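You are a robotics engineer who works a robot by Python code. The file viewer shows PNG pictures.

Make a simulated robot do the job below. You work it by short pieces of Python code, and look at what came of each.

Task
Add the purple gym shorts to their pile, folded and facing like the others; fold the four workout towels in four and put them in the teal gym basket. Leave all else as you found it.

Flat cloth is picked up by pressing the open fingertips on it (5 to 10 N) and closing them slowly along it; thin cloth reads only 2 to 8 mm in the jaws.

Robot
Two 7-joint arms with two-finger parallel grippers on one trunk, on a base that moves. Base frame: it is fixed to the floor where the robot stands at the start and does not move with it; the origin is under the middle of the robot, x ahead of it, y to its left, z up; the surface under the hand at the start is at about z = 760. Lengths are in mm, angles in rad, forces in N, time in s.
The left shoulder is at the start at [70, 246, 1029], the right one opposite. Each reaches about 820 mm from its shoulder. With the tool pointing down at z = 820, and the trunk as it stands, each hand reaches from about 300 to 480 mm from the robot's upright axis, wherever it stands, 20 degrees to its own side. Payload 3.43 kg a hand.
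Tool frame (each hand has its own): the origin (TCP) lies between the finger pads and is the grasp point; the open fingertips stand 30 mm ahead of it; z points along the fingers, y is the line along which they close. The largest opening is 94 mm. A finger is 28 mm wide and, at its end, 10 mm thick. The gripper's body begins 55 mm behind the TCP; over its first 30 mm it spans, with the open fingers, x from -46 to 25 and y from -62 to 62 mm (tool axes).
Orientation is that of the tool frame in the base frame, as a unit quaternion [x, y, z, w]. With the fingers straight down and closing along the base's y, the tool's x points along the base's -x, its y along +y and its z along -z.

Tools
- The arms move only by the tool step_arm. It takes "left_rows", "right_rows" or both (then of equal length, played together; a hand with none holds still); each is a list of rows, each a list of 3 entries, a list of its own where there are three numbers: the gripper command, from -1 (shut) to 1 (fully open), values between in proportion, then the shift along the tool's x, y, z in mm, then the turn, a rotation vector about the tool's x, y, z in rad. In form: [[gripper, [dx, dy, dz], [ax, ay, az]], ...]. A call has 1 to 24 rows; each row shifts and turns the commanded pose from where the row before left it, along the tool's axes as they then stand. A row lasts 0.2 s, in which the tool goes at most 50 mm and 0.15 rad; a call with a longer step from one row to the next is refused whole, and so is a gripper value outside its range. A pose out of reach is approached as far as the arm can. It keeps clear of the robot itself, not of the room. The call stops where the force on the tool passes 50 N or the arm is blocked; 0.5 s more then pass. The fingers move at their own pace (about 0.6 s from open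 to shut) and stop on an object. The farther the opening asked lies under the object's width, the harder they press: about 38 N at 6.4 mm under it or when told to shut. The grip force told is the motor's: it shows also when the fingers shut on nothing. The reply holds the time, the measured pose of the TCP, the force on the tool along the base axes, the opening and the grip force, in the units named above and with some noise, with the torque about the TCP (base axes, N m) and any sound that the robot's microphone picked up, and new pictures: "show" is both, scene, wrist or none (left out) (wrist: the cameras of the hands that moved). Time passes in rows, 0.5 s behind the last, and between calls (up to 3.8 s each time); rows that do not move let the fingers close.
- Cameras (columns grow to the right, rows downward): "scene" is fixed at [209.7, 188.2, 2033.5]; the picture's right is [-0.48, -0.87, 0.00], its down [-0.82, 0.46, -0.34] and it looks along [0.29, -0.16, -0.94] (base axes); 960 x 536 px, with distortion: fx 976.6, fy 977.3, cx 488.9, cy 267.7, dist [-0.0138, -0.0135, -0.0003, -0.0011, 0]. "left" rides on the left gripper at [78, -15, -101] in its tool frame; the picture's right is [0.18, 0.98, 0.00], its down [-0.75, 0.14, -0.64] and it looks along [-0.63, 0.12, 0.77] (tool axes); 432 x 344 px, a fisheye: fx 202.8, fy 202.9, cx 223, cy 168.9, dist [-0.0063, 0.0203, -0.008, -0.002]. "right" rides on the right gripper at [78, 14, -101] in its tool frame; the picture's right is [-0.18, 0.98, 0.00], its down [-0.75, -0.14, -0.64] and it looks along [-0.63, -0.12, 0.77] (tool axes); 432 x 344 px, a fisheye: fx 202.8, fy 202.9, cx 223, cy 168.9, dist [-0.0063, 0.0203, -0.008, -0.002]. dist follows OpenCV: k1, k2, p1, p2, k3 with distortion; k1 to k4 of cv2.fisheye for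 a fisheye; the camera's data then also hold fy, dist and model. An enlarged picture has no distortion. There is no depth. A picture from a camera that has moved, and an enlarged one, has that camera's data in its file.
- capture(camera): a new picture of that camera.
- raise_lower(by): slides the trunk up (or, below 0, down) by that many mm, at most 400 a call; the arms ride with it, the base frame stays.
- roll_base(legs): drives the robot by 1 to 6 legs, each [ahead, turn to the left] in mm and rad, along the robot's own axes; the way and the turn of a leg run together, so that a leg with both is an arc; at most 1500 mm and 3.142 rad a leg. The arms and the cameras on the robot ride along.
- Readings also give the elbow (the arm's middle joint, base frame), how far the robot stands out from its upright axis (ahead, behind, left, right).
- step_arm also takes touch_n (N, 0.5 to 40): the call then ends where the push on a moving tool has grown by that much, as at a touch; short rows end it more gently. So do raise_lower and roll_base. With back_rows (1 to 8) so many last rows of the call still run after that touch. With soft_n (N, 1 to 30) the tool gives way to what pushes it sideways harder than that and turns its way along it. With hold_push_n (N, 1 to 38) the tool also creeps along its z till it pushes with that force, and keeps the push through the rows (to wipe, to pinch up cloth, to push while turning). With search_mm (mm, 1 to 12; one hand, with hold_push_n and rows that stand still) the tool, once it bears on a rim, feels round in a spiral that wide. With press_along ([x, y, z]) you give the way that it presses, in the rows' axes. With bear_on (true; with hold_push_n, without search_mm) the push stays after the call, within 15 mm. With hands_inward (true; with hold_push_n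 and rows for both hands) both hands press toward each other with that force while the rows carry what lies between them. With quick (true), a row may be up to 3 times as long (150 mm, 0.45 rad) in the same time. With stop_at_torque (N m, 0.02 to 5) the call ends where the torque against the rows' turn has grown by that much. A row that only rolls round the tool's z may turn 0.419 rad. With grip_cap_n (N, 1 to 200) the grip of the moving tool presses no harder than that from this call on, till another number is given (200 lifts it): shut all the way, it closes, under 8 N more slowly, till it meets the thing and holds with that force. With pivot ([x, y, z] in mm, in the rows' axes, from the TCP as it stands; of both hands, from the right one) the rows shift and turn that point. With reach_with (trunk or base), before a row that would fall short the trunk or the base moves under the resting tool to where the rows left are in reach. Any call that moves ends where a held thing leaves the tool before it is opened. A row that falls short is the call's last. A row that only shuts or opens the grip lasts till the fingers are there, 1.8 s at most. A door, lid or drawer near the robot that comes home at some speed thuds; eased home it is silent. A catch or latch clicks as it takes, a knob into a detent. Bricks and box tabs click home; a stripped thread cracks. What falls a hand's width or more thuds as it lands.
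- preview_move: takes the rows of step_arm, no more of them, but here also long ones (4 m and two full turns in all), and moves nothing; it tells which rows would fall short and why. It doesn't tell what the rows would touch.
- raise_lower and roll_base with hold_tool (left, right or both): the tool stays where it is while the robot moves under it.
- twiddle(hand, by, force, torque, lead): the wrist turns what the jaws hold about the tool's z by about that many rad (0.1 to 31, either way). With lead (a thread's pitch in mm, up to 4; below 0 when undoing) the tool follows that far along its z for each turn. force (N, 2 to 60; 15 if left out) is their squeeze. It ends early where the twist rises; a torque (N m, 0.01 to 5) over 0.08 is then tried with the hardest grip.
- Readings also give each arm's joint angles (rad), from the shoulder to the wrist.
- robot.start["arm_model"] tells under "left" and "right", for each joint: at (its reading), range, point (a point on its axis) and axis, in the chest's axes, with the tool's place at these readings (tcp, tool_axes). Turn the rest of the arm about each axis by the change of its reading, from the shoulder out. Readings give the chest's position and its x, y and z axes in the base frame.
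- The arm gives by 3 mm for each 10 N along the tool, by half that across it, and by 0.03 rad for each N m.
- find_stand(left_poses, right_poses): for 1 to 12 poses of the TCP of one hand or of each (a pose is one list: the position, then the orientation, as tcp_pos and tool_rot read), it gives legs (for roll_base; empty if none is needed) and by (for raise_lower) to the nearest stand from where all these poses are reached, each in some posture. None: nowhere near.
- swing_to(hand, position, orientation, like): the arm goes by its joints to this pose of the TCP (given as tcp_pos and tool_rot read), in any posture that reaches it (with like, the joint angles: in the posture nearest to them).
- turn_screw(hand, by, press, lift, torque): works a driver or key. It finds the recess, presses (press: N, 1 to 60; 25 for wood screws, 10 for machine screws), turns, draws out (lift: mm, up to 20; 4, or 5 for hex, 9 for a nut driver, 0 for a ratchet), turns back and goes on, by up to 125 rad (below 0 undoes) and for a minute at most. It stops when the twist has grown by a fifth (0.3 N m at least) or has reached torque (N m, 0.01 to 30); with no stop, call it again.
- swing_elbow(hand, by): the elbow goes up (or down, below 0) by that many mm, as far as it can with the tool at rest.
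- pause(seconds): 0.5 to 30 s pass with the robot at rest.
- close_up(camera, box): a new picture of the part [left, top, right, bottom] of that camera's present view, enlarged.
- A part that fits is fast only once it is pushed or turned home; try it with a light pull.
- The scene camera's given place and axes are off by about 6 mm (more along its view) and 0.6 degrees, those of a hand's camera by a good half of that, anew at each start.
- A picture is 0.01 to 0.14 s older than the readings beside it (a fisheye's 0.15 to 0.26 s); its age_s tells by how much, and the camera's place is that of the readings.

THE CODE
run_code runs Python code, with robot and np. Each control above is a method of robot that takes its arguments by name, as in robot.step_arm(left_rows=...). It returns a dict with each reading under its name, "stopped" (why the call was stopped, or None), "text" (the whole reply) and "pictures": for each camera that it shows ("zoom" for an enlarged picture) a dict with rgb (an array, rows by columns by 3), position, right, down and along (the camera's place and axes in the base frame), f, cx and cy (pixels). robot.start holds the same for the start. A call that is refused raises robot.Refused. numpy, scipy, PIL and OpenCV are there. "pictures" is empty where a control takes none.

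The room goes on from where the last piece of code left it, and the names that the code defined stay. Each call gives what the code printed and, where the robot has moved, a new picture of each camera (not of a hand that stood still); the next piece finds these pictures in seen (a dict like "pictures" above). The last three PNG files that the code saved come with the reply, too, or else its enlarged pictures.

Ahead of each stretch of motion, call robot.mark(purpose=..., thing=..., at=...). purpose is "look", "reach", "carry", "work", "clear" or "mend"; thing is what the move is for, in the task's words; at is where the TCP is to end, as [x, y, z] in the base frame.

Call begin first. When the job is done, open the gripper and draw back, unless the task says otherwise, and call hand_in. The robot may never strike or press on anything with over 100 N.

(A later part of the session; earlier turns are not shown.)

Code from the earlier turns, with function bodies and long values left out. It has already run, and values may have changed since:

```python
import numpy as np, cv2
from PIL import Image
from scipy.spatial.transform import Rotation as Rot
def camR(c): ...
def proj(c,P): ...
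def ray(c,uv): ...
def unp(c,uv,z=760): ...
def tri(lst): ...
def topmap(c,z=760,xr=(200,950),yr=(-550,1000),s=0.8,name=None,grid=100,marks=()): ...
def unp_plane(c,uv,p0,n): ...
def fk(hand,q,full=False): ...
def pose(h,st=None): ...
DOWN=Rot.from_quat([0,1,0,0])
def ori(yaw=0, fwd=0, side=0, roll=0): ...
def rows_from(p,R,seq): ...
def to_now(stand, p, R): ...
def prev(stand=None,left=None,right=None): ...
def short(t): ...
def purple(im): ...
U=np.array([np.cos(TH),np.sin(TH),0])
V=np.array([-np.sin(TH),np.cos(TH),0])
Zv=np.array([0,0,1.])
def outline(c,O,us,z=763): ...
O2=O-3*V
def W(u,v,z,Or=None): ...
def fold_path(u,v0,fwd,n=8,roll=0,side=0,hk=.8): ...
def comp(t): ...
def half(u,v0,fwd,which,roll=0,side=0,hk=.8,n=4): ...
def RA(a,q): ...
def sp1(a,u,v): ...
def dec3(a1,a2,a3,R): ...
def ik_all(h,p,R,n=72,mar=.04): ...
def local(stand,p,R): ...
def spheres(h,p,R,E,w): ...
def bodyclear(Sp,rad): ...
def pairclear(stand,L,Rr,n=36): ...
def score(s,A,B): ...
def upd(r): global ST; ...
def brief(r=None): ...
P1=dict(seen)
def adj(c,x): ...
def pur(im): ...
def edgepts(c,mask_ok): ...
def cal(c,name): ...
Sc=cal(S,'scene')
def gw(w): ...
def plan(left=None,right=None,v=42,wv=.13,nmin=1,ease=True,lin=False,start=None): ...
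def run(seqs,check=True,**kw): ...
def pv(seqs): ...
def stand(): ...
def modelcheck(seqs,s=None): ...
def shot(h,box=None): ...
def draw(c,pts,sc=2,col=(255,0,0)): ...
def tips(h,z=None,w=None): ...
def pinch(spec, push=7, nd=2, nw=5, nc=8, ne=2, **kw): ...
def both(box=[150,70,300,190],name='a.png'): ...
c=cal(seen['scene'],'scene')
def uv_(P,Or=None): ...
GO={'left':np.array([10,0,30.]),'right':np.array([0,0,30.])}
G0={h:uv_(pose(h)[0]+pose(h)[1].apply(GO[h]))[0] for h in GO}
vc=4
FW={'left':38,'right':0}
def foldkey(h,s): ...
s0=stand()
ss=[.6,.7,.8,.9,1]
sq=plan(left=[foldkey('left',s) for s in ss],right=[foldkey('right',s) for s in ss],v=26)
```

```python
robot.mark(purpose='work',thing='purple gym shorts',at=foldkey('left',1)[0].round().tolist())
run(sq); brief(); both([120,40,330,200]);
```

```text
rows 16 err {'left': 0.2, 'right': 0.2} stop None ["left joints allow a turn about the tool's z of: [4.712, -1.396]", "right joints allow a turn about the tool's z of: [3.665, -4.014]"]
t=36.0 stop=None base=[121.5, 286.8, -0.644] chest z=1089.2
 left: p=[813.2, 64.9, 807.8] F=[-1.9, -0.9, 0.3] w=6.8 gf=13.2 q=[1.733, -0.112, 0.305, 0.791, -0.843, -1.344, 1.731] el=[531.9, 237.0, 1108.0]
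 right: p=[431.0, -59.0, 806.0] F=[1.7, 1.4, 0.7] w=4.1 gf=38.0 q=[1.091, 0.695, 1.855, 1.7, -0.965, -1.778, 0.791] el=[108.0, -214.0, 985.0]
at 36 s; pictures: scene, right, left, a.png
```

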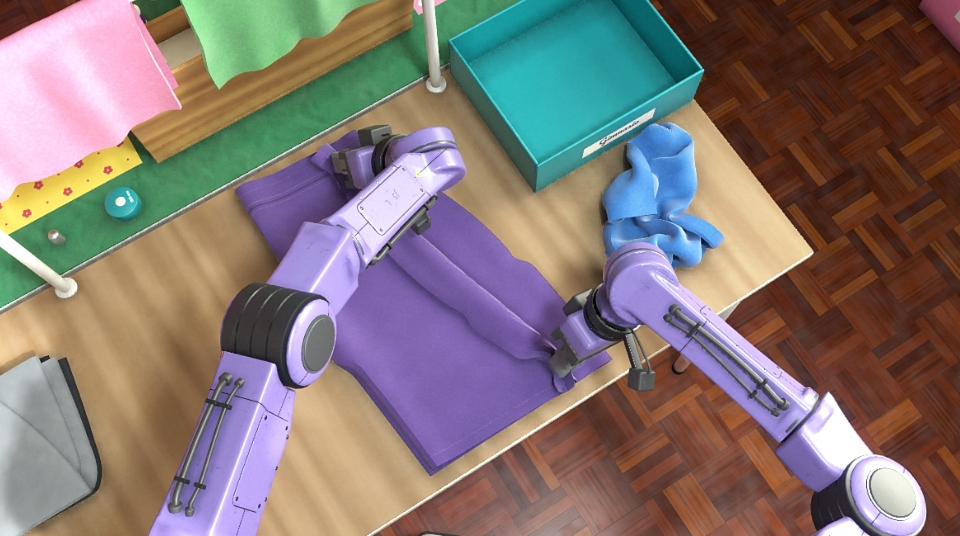

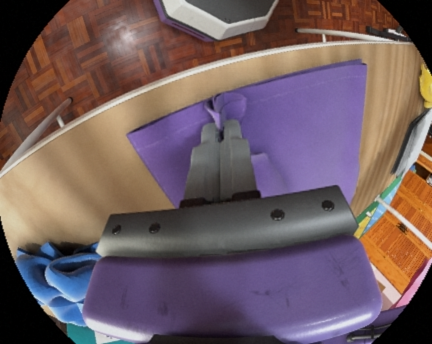

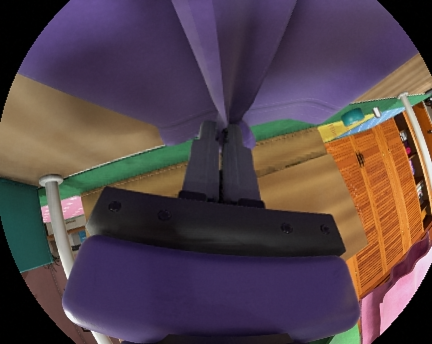

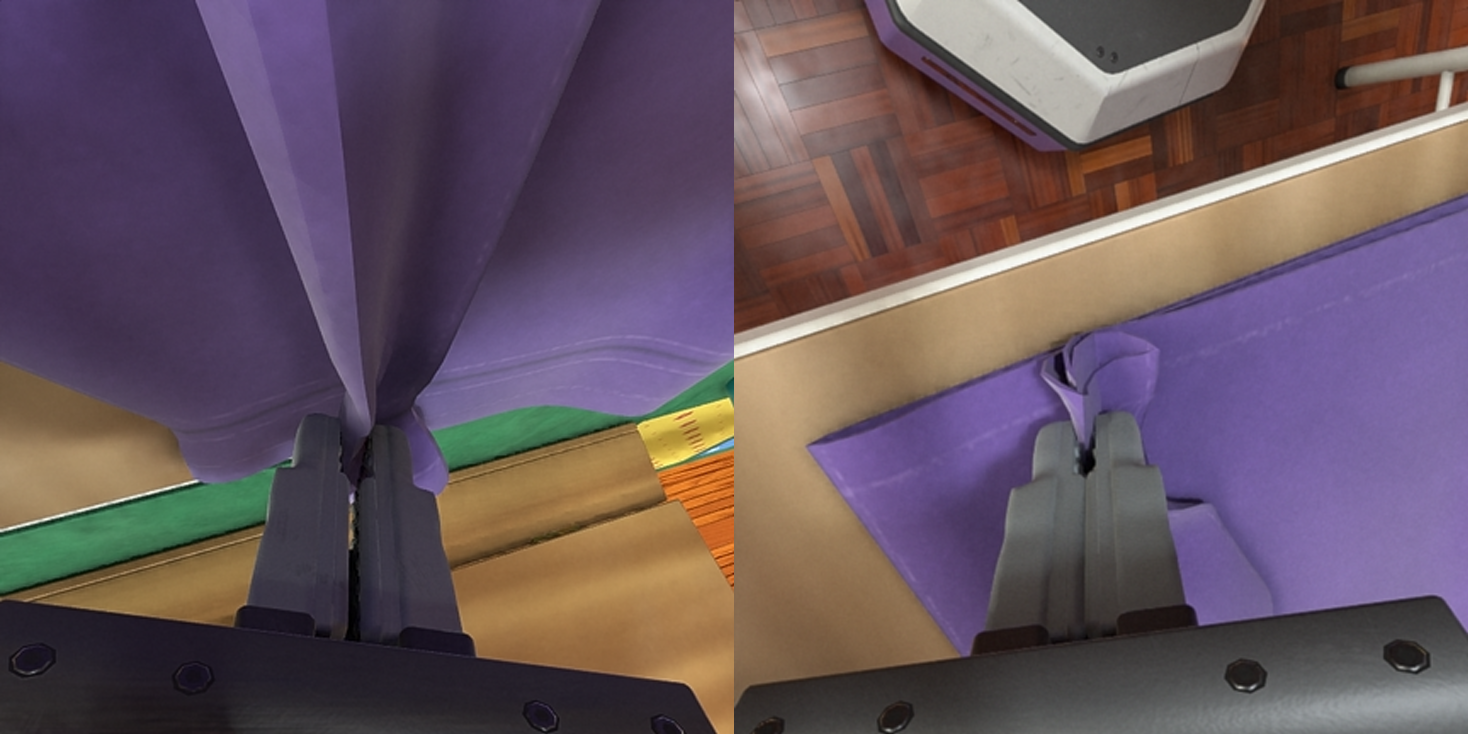

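```python
def smap(name='a.png',xr=(350,920),yr=(-200,330),s=1.7,z=764,grid=50,marks=(),save=True):
    P=np.array([[x,y,z] for x in xr for y in yr]); q=proj(Sc,P)
    box=[int(max(0,q[:,0].min())),int(max(0,q[:,1].min())),int(min(960,q[:,0].max()+1)),int(min(536,q[:,1].max()+1))]
    # tile for full detail
    tiles=[]; nx=int(np.ceil((box[2]-box[0])/380)); ny=int(np.ceil((box[3]-box[1])/210))
    acc=None
    for i in range(nx):
        for j in range(ny):
            b=[box[0]+(box[2]-box[0])*i/nx-6,box[1]+(box[3]-box[1])*j/ny-6,box[0]+(box[2]-box[0])*(i+1)/nx+6,box[1]+(box[3]-box[1])*(j+1)/ny+6]
            b=[int(max(0,b[0])),int(max(0,b[1])),int(min(960,b[2])),int(min(536,b[3]))]
            c=shot('scene',b); im=topmap(c,z,xr,yr,s,grid=0)
            c2=dict(c); w=np.zeros_like(c['rgb']); w[3:-3,3:-3]=255; c2['rgb']=w; m=topmap(c2,z,xr,yr,s,grid=0)[...,0]>250
            if acc is None: acc=np.zeros_like(im)
            acc[m]=im[m]
    global RAW; RAW=acc.copy(); H,Wd=acc.shape[:2]; ov=acc.copy()
    for x in range(int(np.ceil(xr[0]/grid))*grid,int(xr[1]),grid):
        r=int((xr[1]-x)*s); cv2.line(ov,(0,r),(Wd,r),(255,255,255),1)
        for I in (acc,ov): cv2.putText(I,str(x),(2,r-2),0,.4,(255,255,0),1)
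    for y in range(int(np.ceil(yr[0]/grid))*grid,int(yr[1]),grid):
        q=int((yr[1]-y)*s); cv2.line(ov,(q,0),(q,H),(255,255,255),1)
        for I in (acc,ov): cv2.putText(I,str(y),(q+2,12),0,.4,(255,255,0),1)
    acc=cv2.addWeighted(acc,.82,ov,.18,0)
    for m in marks: cv2.circle(acc,(int((yr[1]-m[1])*s),int((xr[1]-m[0])*s)),4,(255,0,0),1)
    if save: Image.fromarray(acc).save(name)
    return acc
smap(marks=[W(u,4,0) for u in (290,200,100,0)]);
```

```text
at 36 s; pictures: a.png
```

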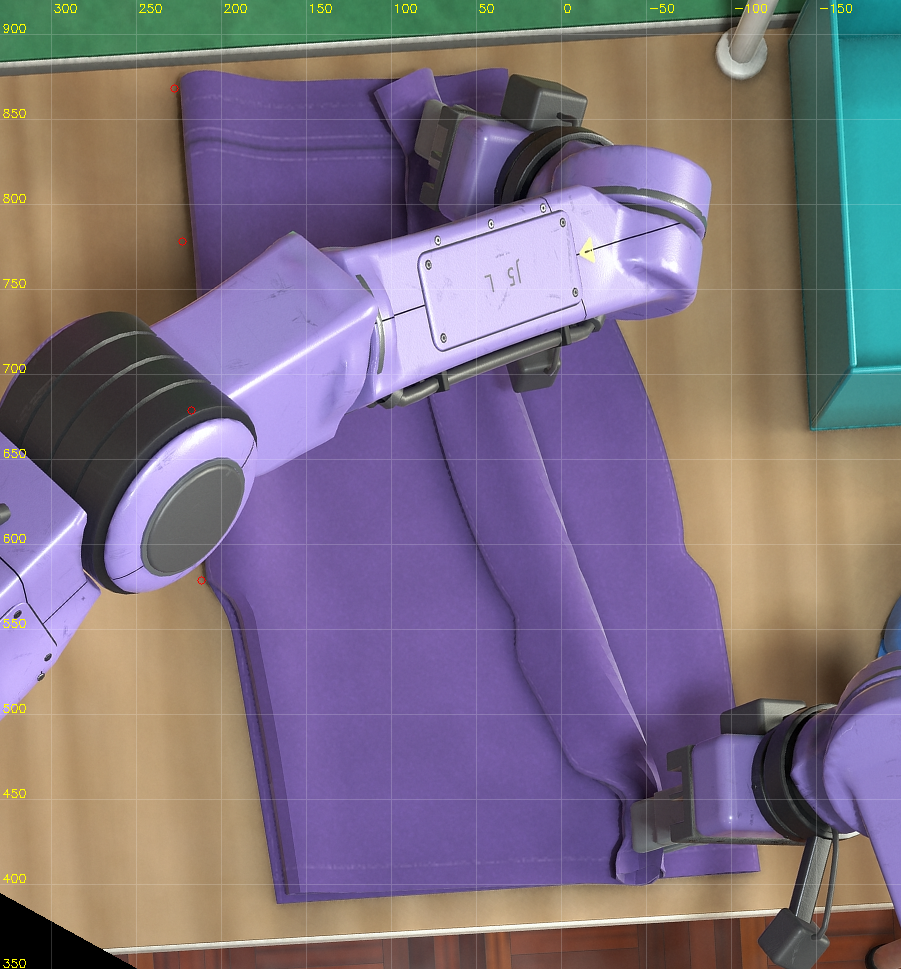

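```python
pl,Rl=pose('left'); pr,Rr=pose('right')
robot.mark(purpose='clear',thing='purple gym shorts',at=(pl-70*V+10*Zv).round().tolist())
seqs={}
for h,(p,R) in (('left',(pl,Rl)),('right',(pr,Rr))):
    s=[(p,R,gw(14)),(p,R,gw(22)),(p-4*V,R,gw(22))]
    s+=[(p-d*V+dz*Zv,R,gw(22)) for d,dz in ((14,0),(26,0),(38,1),(50,3),(60,10),(66,25),(68,45))]
    seqs[h]=s
print(pv(seqs),modelcheck(seqs))
```

```text
L[6,7,8] stretched 4.0 [106, 106, 104, 96, 86, -999, -999, -999, -999, -999]
at 36 s; pictures: scene
```

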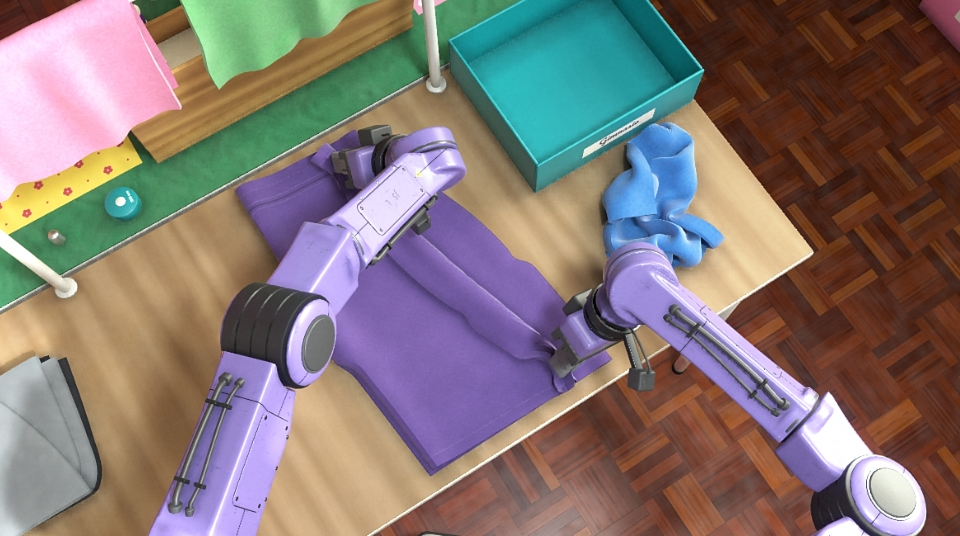

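```python
seqs={}
for h in ('left','right'):
    p,R=pose(h); g0=p+R.apply(GO[h]); s=[(p,R,gw(14)),(p,R,gw(22))]
    for d,dz,sd in ((4,0,24),(14,0,21),(26,0,17),(38,0,13),(50,1,9),(60,6,6),(67,20,3),(70,45,0)):
        R2=ori(3.1,FW[h],sd); s.append((g0-d*V+dz*Zv-R2.apply(GO[h]),R2,gw(22)))
    seqs[h]=s
GR={'left':gw(22),'right':gw(22)}
nx=plan(left=[(W(170,-120,900),ori(3.1-20,25),gw(40))],right=[(W(-130,-330,900),ori(3.1-20),gw(40))],start={h:seqs[h][-1][:2] for h in seqs},v=35)
seqs={h:seqs[h]+nx[h] for h in seqs}
t=pv(seqs); print(t,modelcheck(seqs))
if 'every' in t: run(seqs); brief(); smap()
```

```text
every row is in reach [106, 106, 104, 104, 105, 105, 106, 107, 110, 116, 124, 138, 152, 154, 153]
rows 15 err {'left': 0.9, 'right': 0.5} stop None ["left joints allow a turn about the tool's z of: [4.712, -2.443]", "right joints allow a turn about the tool's z of: [2.967, -4.712]"]
t=40.2 stop=None base=[121.5, 286.8, -0.644] chest z=1089.7
 left: p=[754.8, 96.4, 900.6] F=[-0.8, -1.5, 0.3] w=38.3 gf=0.0 q=[2.302, 0.326, 0.442, 1.602, -1.004, -0.833, 1.478] el=[555.0, 372.0, 1256.0]
 right: p=[466.5, -129.3, 900.1] F=[-0.4, 0.0, 0.4] w=41.0 gf=0.1 q=[1.454, 0.63, 1.719, 1.642, -0.976, -2.032, 1.333] el=[144.0, -220.0, 1065.0]
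at 40 s; pictures: scene, right, left, a.png
```

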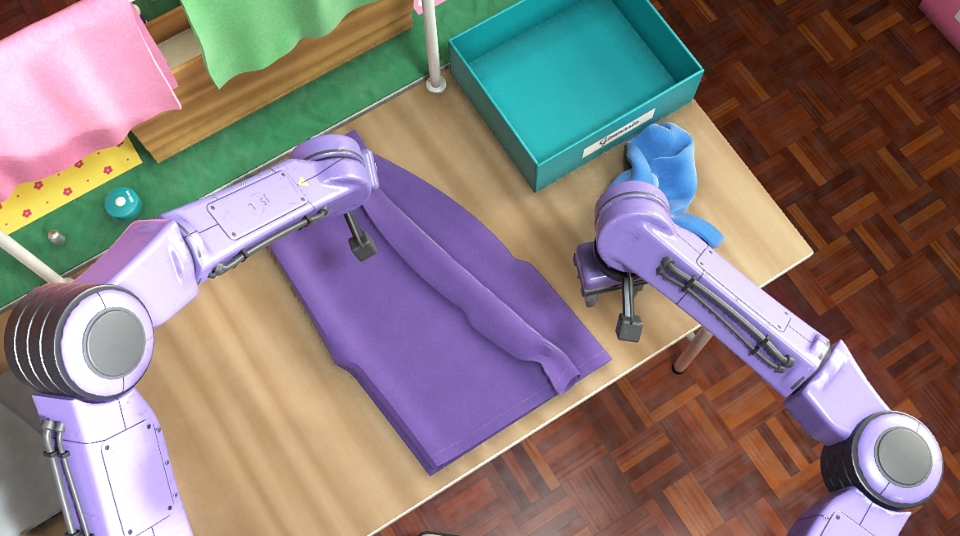

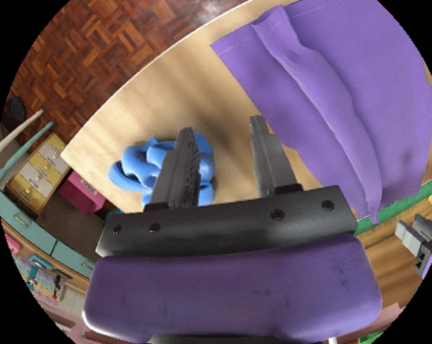

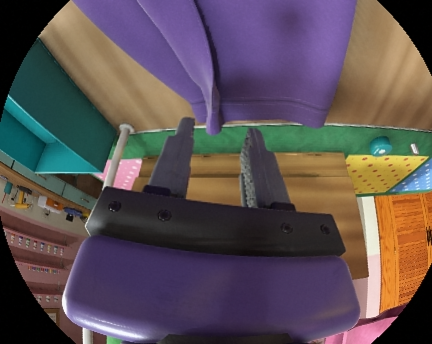

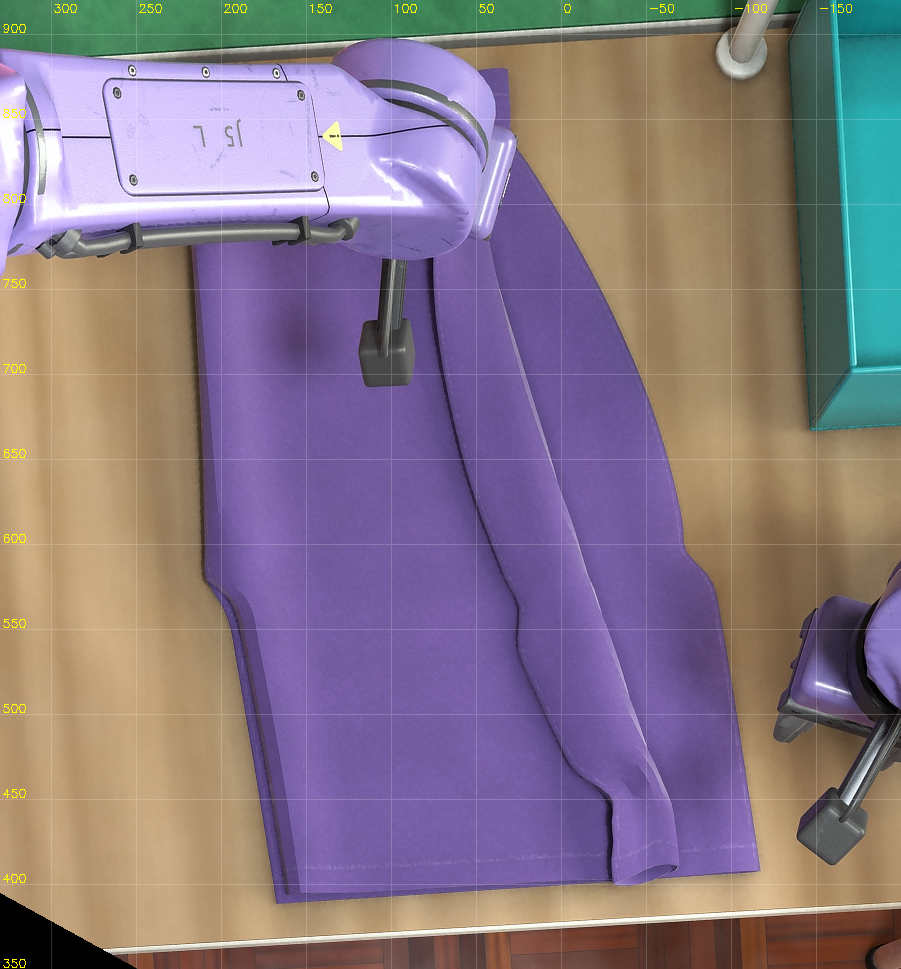

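```python
cl=shot('left',[140,0,260,140]); cr=shot('right',[230,0,400,170]); cr2=shot('right',[235,0,315,80])
Image.fromarray(np.hstack([draw(cl,[],1.7),draw(cr,[],1.7)])).save('a.png')
Image.fromarray(draw(cr2,[],1.7)).save('b.png')
cs=shot('scene',[480,290,630,410]); Image.fromarray(cs['rgb']).save('c.png')
```

```text
at 40 s; pictures: a.png, b.png, c.png
```

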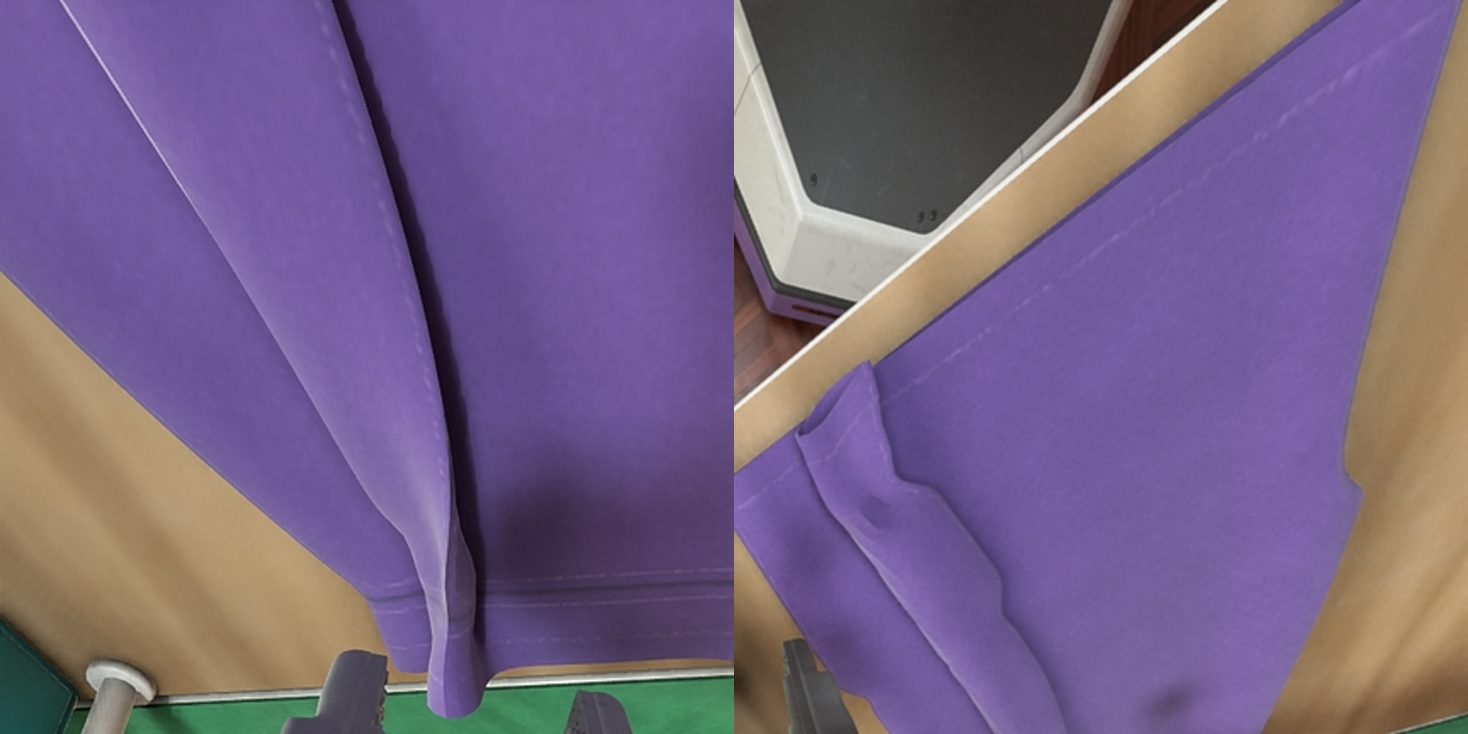

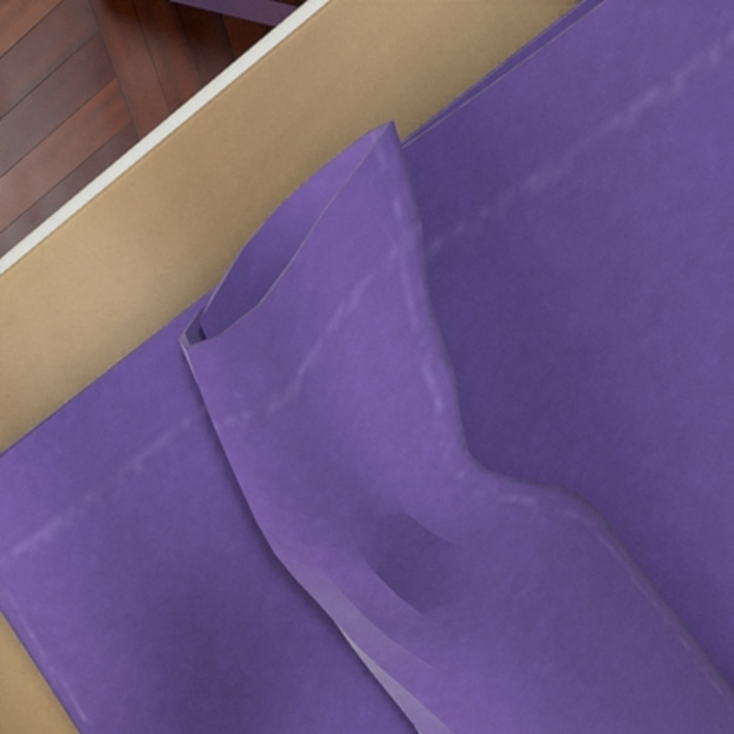

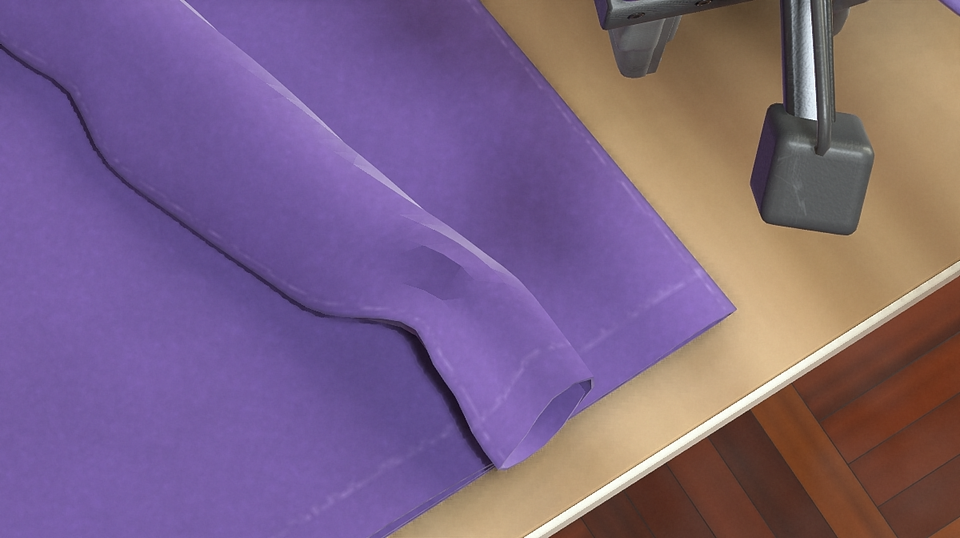

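```python
RD=ori(3.1-90)
sq=plan(left=[(W(110,20,905),ori(3.1-65,8),gw(55)),(W(70,70,900),RD,gw(60))],right=[(W(-40,-190,850),ori(3.1-75),gw(85)),(W(-18,-150,806),RD,gw(94))],v=35)
s2=plan(right=[(W(-18,-155,797.5),RD),(W(-18,-290,797.5),RD),(W(-5,-300,840),RD)],start={'right':sq['right'][-1][:2]},v=16,lin=True)
print(len(sq['left']),pv(sq),modelcheck(sq)); print(pv({'right':sq['right']+s2['right']}),len(s2['right']))
```

```text
13 every row is in reach [151, 145, 139, 132, 126, 119, 113, 107, 102, 97, 92, 88, 87]
every row is in reach 14
at 40 s; pictures: scene
```

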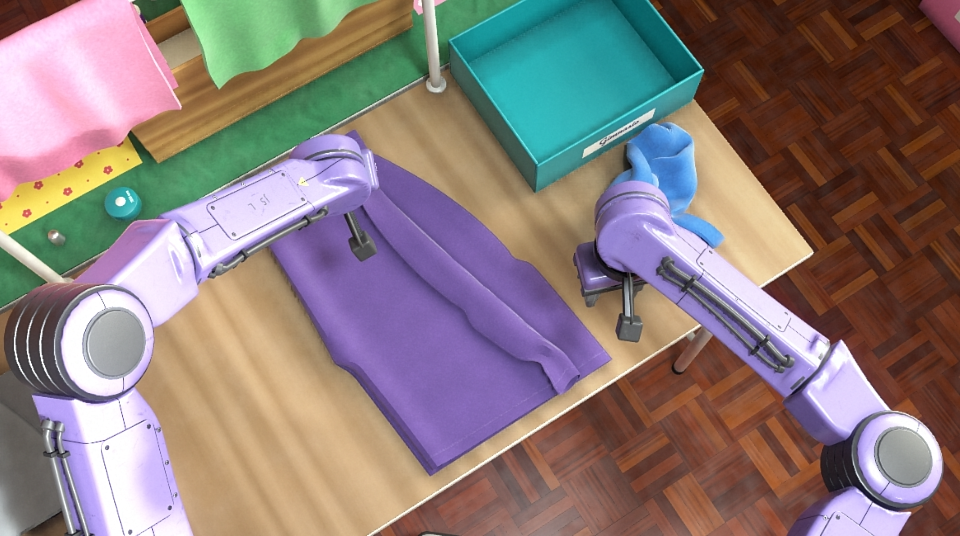

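```python
robot.mark(purpose='mend',thing='purple gym shorts',at=W(-18,-136,798).round().tolist())
sq=plan(left=[(W(110,20,905),ori(3.1-65,8),gw(55)),(W(70,70,900),RD,gw(60)),(W(70,72,900),RD,gw(60))],right=[(W(-40,-175,850),ori(3.1-75),gw(85)),(W(-18,-136,812),RD,gw(94)),(W(-18,-136,798),RD,gw(94))],v=35)
run(sq); brief()
cr=shot('right',[100,60,340,220]); Image.fromarray(draw(cr,[],2)).save('a.png')
```

```text
rows 13 err {'left': 0.4, 'right': 0.6} stop None ["left joints allow a turn about the tool's z of: [3.316, -4.189]", "right joints allow a turn about the tool's z of: [0.873, -5.76]"]
t=43.3 stop=None base=[121.5, 286.8, -0.644] chest z=1089.8
 left: p=[644.5, 283.0, 900.0] F=[-0.2, 0.1, 0.1] w=60.3 gf=0.0 q=[2.644, 1.051, 0.358, 2.131, -0.873, -1.396, 0.243] el=[551.0, 581.0, 1211.0]
 right: p=[568.4, 71.3, 798.2] F=[-0.1, 0.7, 0.4] w=92.2 gf=0.1 q=[1.449, -0.026, 1.419, 1.216, -1.133, -1.665, 2.628] el=[283.0, -94.0, 1050.0]
at 43 s; pictures: scene, right, left, a.png
```

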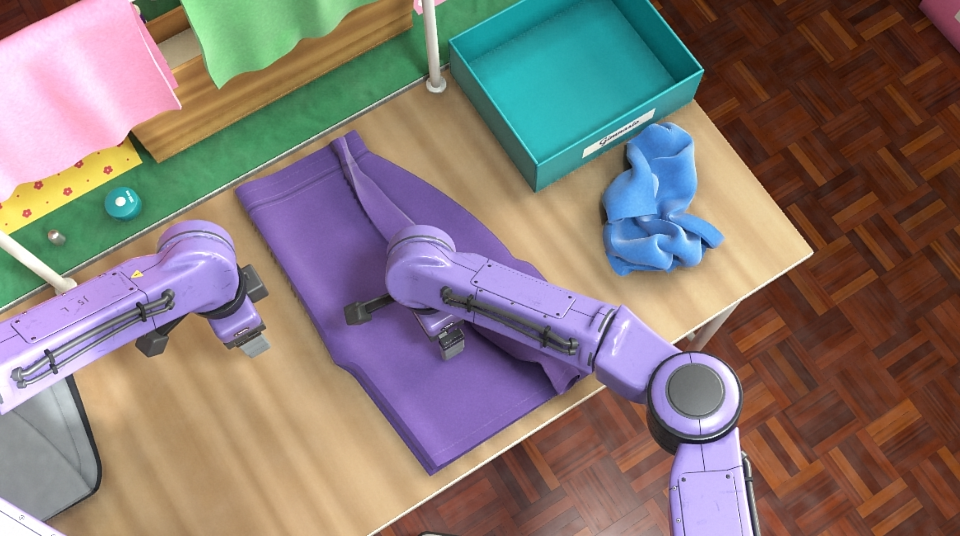

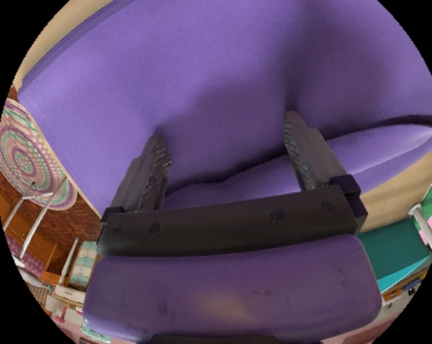

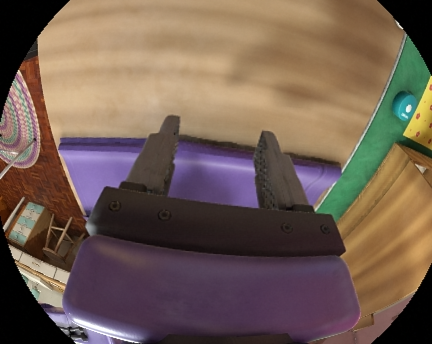

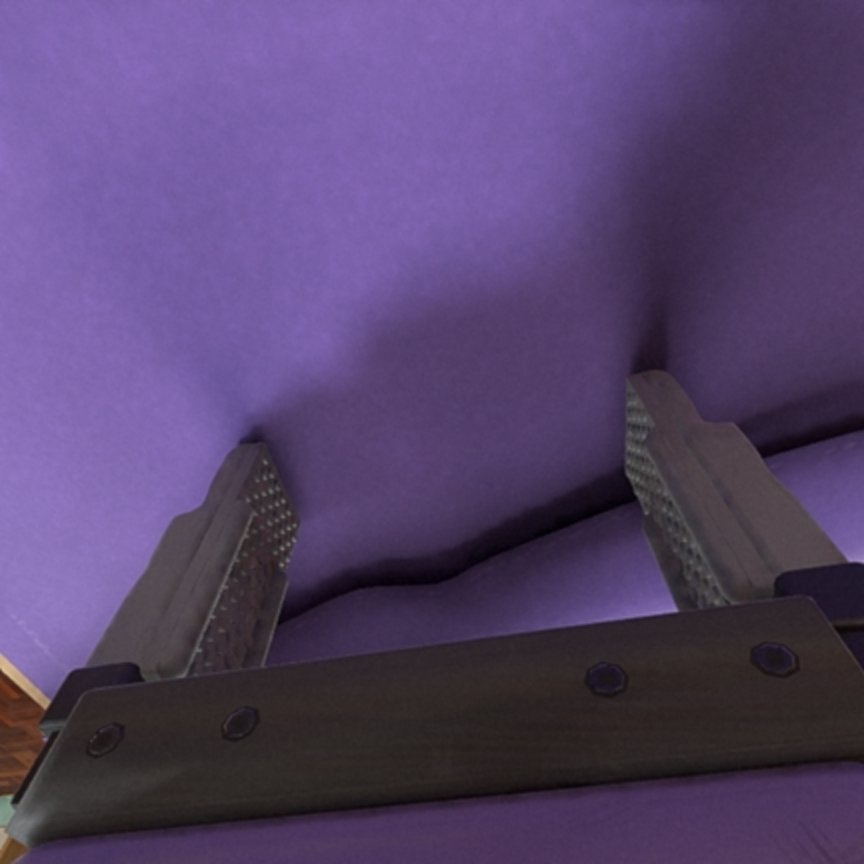

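```python
robot.mark(purpose='mend',thing='purple gym shorts',at=W(-5,-300,835).round().tolist())
s2=plan(right=[(W(-18,-285,798),RD),(W(-14,-298,808),RD,gw(90)),(W(0,-300,840),RD,gw(70))],v=16,lin=True)
run(s2); brief(); smap();
```

```text
rows 15 err {'right': 0.9} stop None ["right joints allow a turn about the tool's z of: [1.396, -5.236]"]
t=46.8 stop=None base=[121.5, 286.8, -0.644] chest z=1089.3
 left: p=[644.6, 282.8, 900.0] F=[-0.4, 0.3, 0.4] w=60.3 gf=0.0 q=[2.644, 1.051, 0.358, 2.129, -0.873, -1.398, 0.244] el=[551.0, 581.0, 1211.0]
 right: p=[594.1, -91.9, 839.5] F=[0.0, -0.1, -0.3] w=70.0 gf=0.0 q=[1.496, 0.113, 1.501, 0.948, -1.035, -1.765, 2.262] el=[262.0, -129.0, 1066.0]
at 47 s; pictures: scene, right, a.png
```

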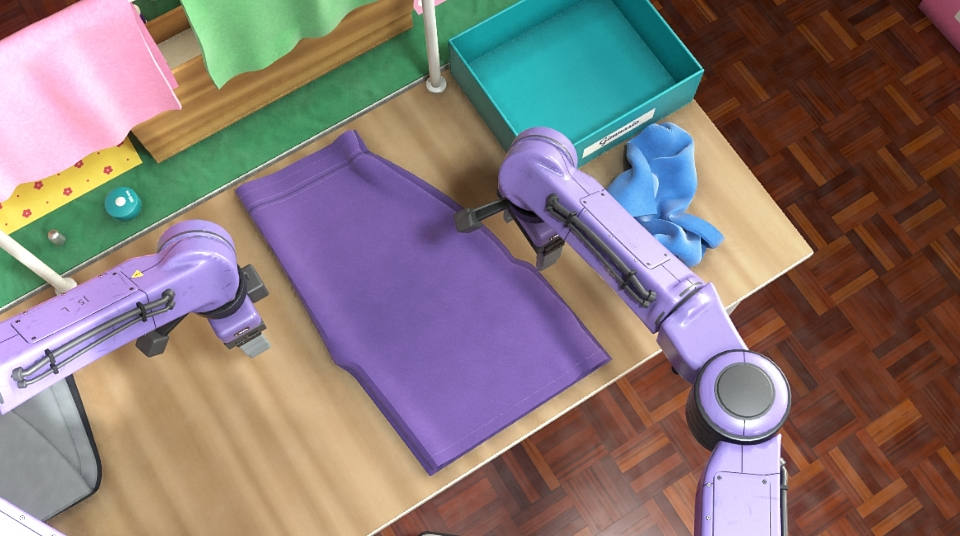

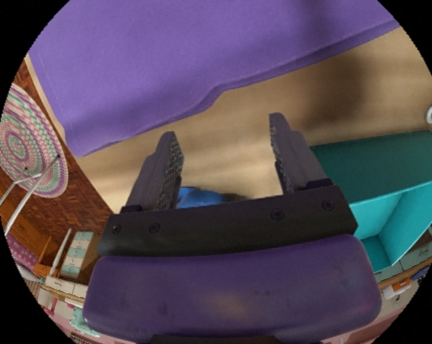

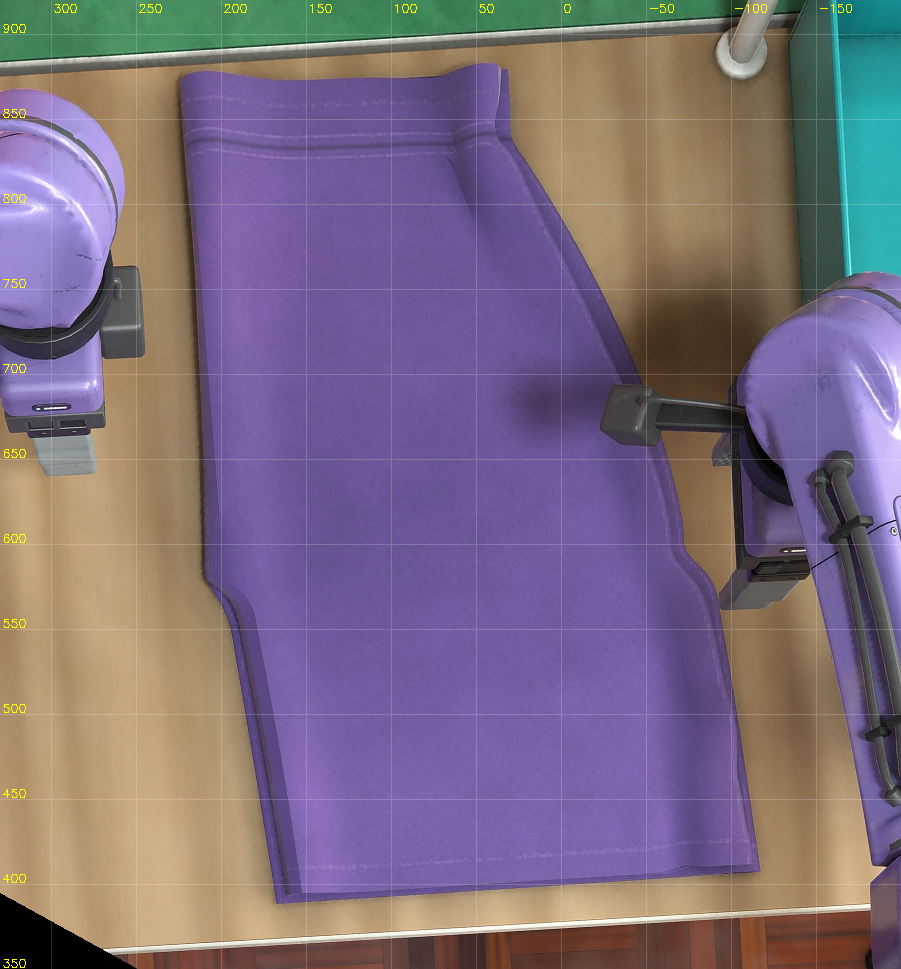

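```python
robot.mark(purpose='reach',thing='purple gym shorts',at=W(24,-35,797).round().tolist())
sq=plan(left=[(W(28,-25,835),RD,gw(66)),(W(24,-35,804),RD,gw(66))],right=[(W(22,-254,818),RD,gw(66)),(W(24,-250,804),RD,gw(66))],v=32)
t=pv(sq); print(t,modelcheck(sq))
if 'every' in t:
    run(sq)
    robot.mark(purpose='work',thing='purple gym shorts',at=W(24,-35,795).round().tolist())
    pinch({'left':(W(24,-35,797),RD,0*V),'right':(W(24,-250,797),RD,0*V)},push=8,nd=1,nw=4,nc=10,ne=2); brief(); both(); smap('b.png')
```

```text
every row is in reach [97, 93, 89, 85, 78, 67, 64]
rows 7 err {'left': 0.9, 'right': 0.4} stop None ["left joints allow a turn about the tool's z of: [3.665, -4.014]", "right joints allow a turn about the tool's z of: [0.698, -5.236]"]
rows 17 err {'left': 1.6, 'right': 1.8} stop stopped in row 13 (left hand): the held thing left the tool; the commanded pose is now the measured one ["left joints allow a turn about the tool's z of: [3.491, -4.014]", "right joints allow a turn about the tool's z of: [0.873, -5.236]", 'stopped in row 13 (left hand): the held thing left the tool; the commanded pose is now the measured one']
t=53.3 stop=stopped in row 13 (left hand): the held thing left the tool; the commanded pose is now the measured one base=[121.5, 286.8, -0.644] chest z=1090.4
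 left: p=[604.0, 173.5, 795.6] F=[-0.5, 0.4, 2.9] w=13.7 gf=0.7 q=[2.135, 0.604, 0.581, 1.957, -1.044, -0.983, 0.405] el=[595.0, 430.0, 1202.0]
 right: p=[616.4, -40.0, 795.3] F=[-0.8, 1.4, 3.1] w=11.3 gf=2.9 q=[1.419, -0.07, 1.466, 0.775, -1.107, -1.669, 2.239] el=[288.0, -82.0, 1044.0]
at 53 s; pictures: scene, right, left, a.png, b.png
```

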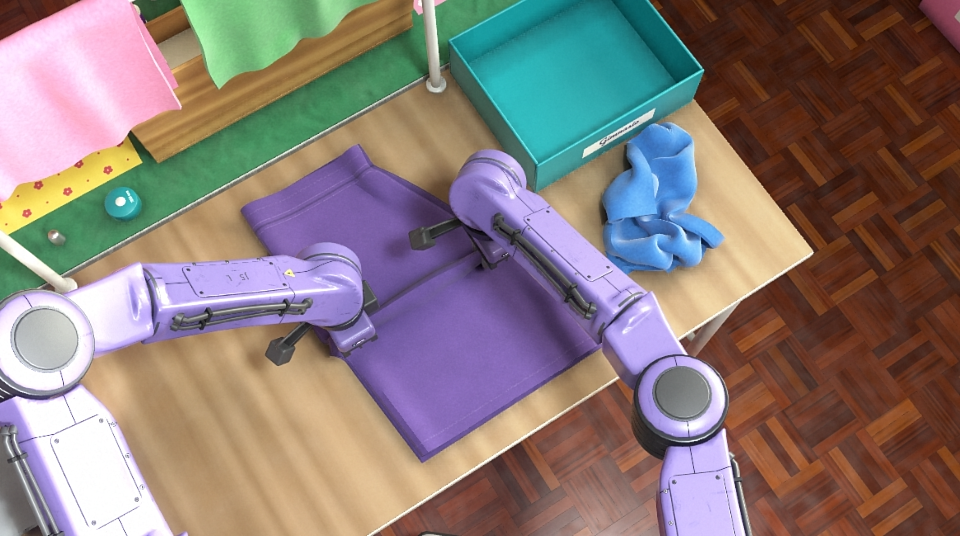

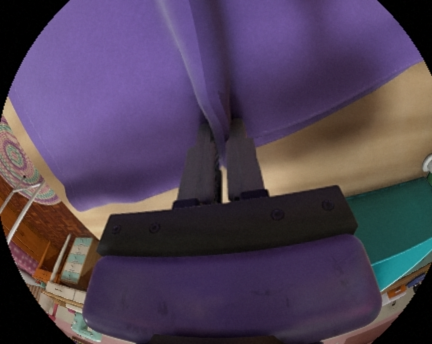

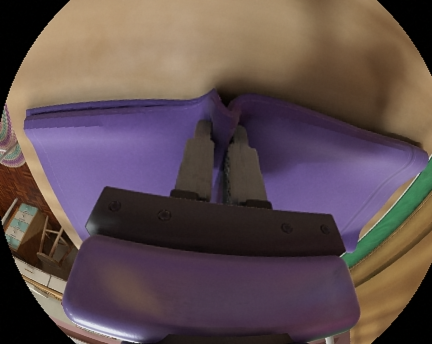

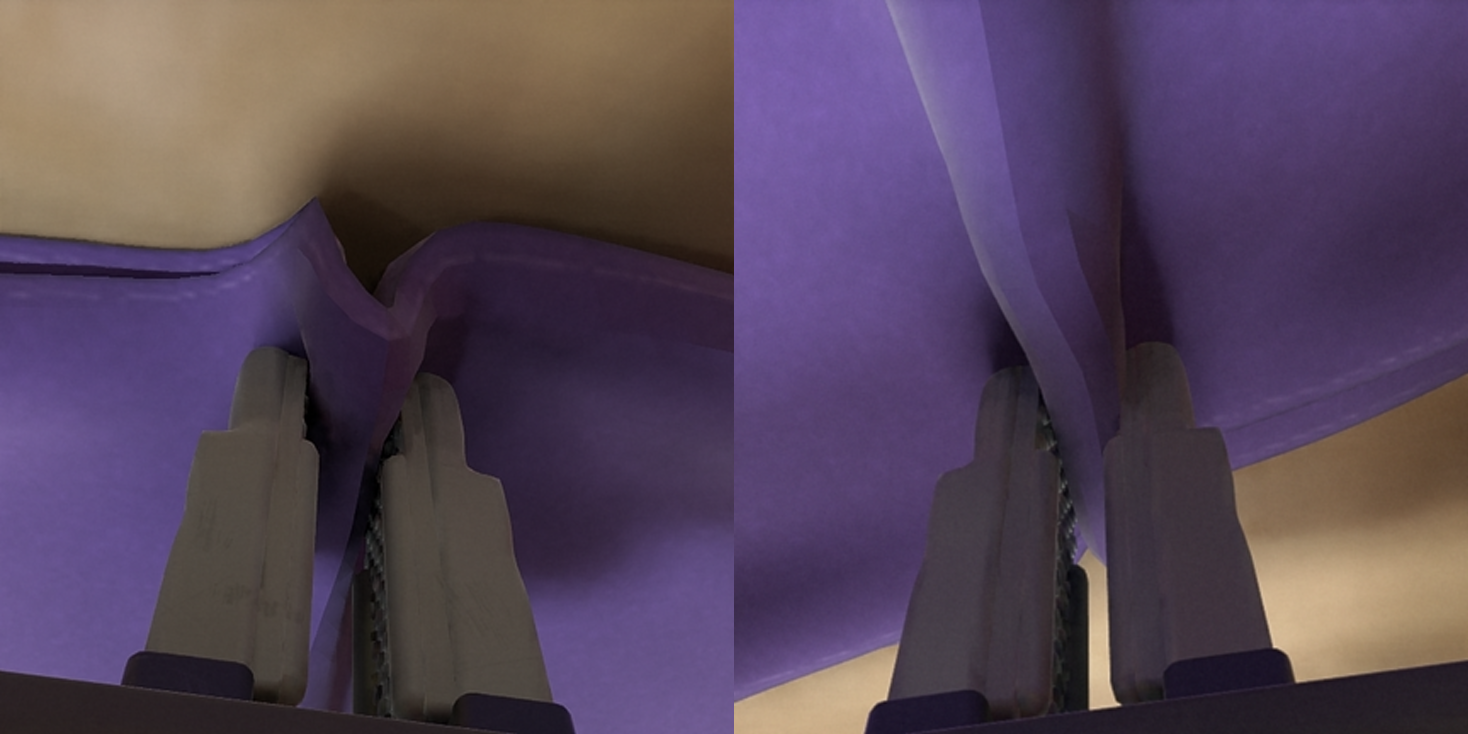

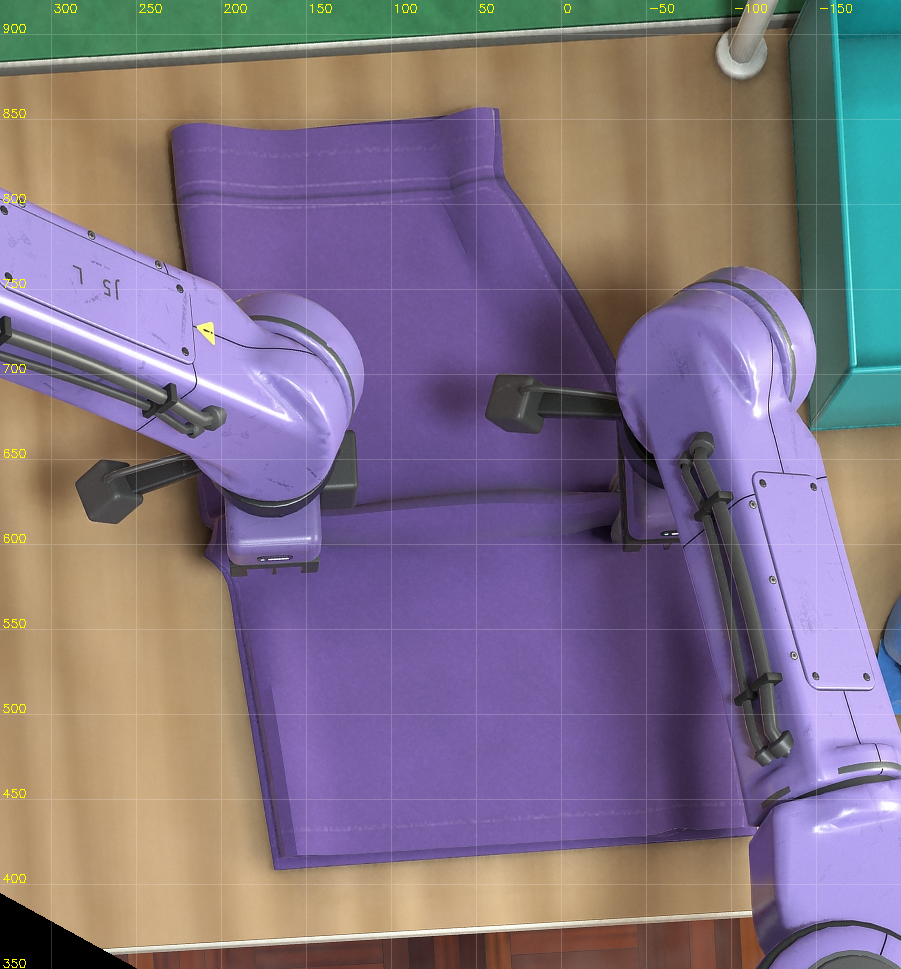

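```python
GR={'left':-1,'right':-1}
run({h:[(*pose(h),-1)]*2 for h in ('left','right')}); brief()
Cp=np.array([562,826,0.])
def laykey(h,u,z,tilt):
    R=Rot.from_euler('z',3.1,degrees=True)*Rot.from_euler('y',-tilt,degrees=True)*Rot.from_euler('z',-90,degrees=True)*DOWN
    return (W(u,-35 if h=='left' else -250,z,Cp)-R.apply([0,0,30]),R,-1)
LK=[(285,1060,20),(285,1023,20),(200,938,25),(120,858,32),(60,805,38),(18,800,38)]
print(laykey('left',0,0,30)[1].as_matrix().round(2))
def q7s(s,h,k):
    p,R=local(s,k[0],k[1]); Q,E,w=ik_all(h,p,R,36); m=(Q[:,5]<0)&(E[:,2]>-120); Q=Q[m]
    if h=='right': Q=Q[Q[:,6]>0]
    return len(Q)
out=[]
for x in (200,240,280):
  for y in (360,400,440,480,520):
    if np.hypot(x-388,y-784)<350: continue
    for hd in range(0,61,10):
        s=(x,y,hd,60)
        sc=min(pairclear(s,laykey('left',*k)[:2],laykey('right',*k)[:2])[0] for k in LK)
        if sc>20: out.append((min(min(q7s(s,h,laykey(h,*k)) for k in LK) for h in ('left','right')),sc,s,[q7s(s,'right',laykey('right',*k)) for k in LK]))
for o in sorted(out,reverse=True)[:15]: print(o)
```

```text
rows 2 err {'left': 0.4, 'right': 0.3} stop None ["left joints allow a turn about the tool's z of: [3.491, -4.014]", "right joints allow a turn about the tool's z of: [0.873, -5.236]"]
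t=58.8 stop=None base=[121.5, 286.8, -0.644] chest z=1090.5
 left: p=[604.0, 173.2, 795.9] F=[-0.4, -1.2, 2.9] w=7.4 gf=35.2 q=[2.136, 0.604, 0.581, 1.957, -1.045, -0.981, 0.407] el=[595.0, 430.0, 1202.0]
 right: p=[616.5, -39.8, 795.1] F=[0.0, 1.5, 3.5] w=6.7 gf=19.2 q=[1.419, -0.068, 1.466, 0.778, -1.107, -1.665, 2.236] el=[288.0, -83.0, 1044.0]
[[-0.05  0.86  0.5 ]
 [ 1.    0.05  0.03]
 [-0.    0.5  -0.87]]
(0, 64, (280, 400, 30, 60), [3, 3, 0, 0, 0, 0])
(0, 64, (280, 360, 30, 60), [3, 2, 0, 0, 0, 0])
(0, 64, (280, 360, 20, 60), [1, 1, 0, 0, 0, 0])
(0, 64, (240, 440, 20, 60), [4, 4, 1, 0, 0, 0])
(0, 64, (240, 400, 20, 60), [3, 3, 0, 0, 0, 0])
(0, 64, (200, 480, 20, 60), [6, 6, 2, 0, 0, 0])
(0, 63, (240, 360, 20, 60), [1, 2, 0, 0, 0, 0])
(0, 47, (280, 440, 30, 60), [4, 4, 0, 0, 0, 0])
at 59 s; pictures: scene, right, left
```

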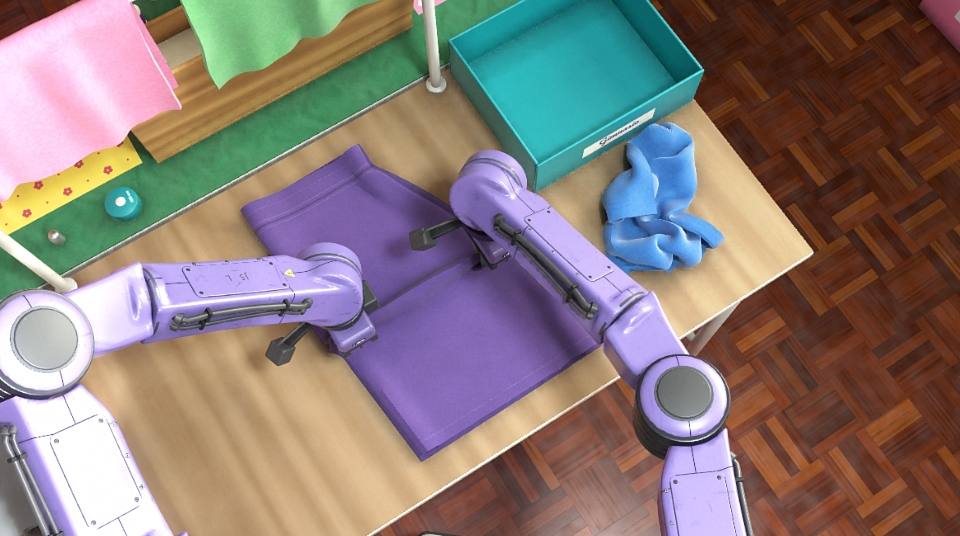

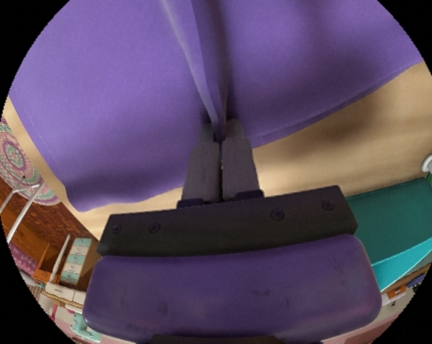

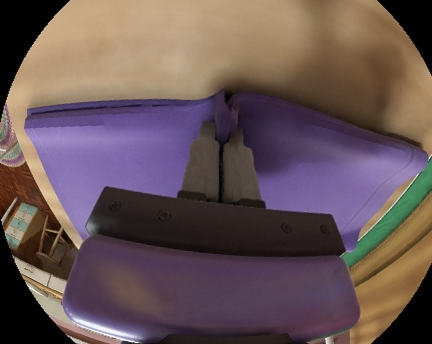

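```python
LK=[(285,1080,38),(285,1023,38),(200,938,38),(120,858,38),(60,805,38),(18,800,38)]
out=[]
for x in (20,60,100,140,180):
  for y in (520,580,640,700,760):
    if np.hypot(x-388,y-784)<335: continue
    for hd in range(-20,31,10):
        s=(x,y,hd,60)
        sc=min(pairclear(s,laykey('left',*k)[:2],laykey('right',*k)[:2])[0] for k in LK)
        if sc>20: out.append((min(min(q7s(s,h,laykey(h,*k)) for k in LK) for h in ('left','right')),sc,s,[q7s(s,'right',laykey('right',*k)) for k in LK]))
for o in sorted(out,reverse=True)[:12]: print(o)
Image.fromarray(np.hstack([topmap(cal(P1[h],h),z=0,xr=(-700,800),yr=(200,1700),s=.5,grid=200) for h in ('left','right')])).save('a.png')
```

```text
(0, 64, (180, 520, 20, 60), [5, 3, 0, 0, 0, 0])
(0, 64, (140, 520, 20, 60), [6, 5, 1, 0, 0, 0])
(0, 64, (140, 520, 10, 60), [8, 7, 1, 0, 0, 0])
(0, 62, (180, 520, 30, 60), [4, 4, 0, 0, 0, 0])
(0, 47, (180, 520, 10, 60), [5, 3, 0, 0, 0, 0])
(0, 44, (100, 580, 10, 60), [17, 16, 3, 0, 0, 0])
(0, 31, (100, 520, 10, 60), [16, 16, 2, 0, 0, 0])
at 59 s; pictures: a.png
```

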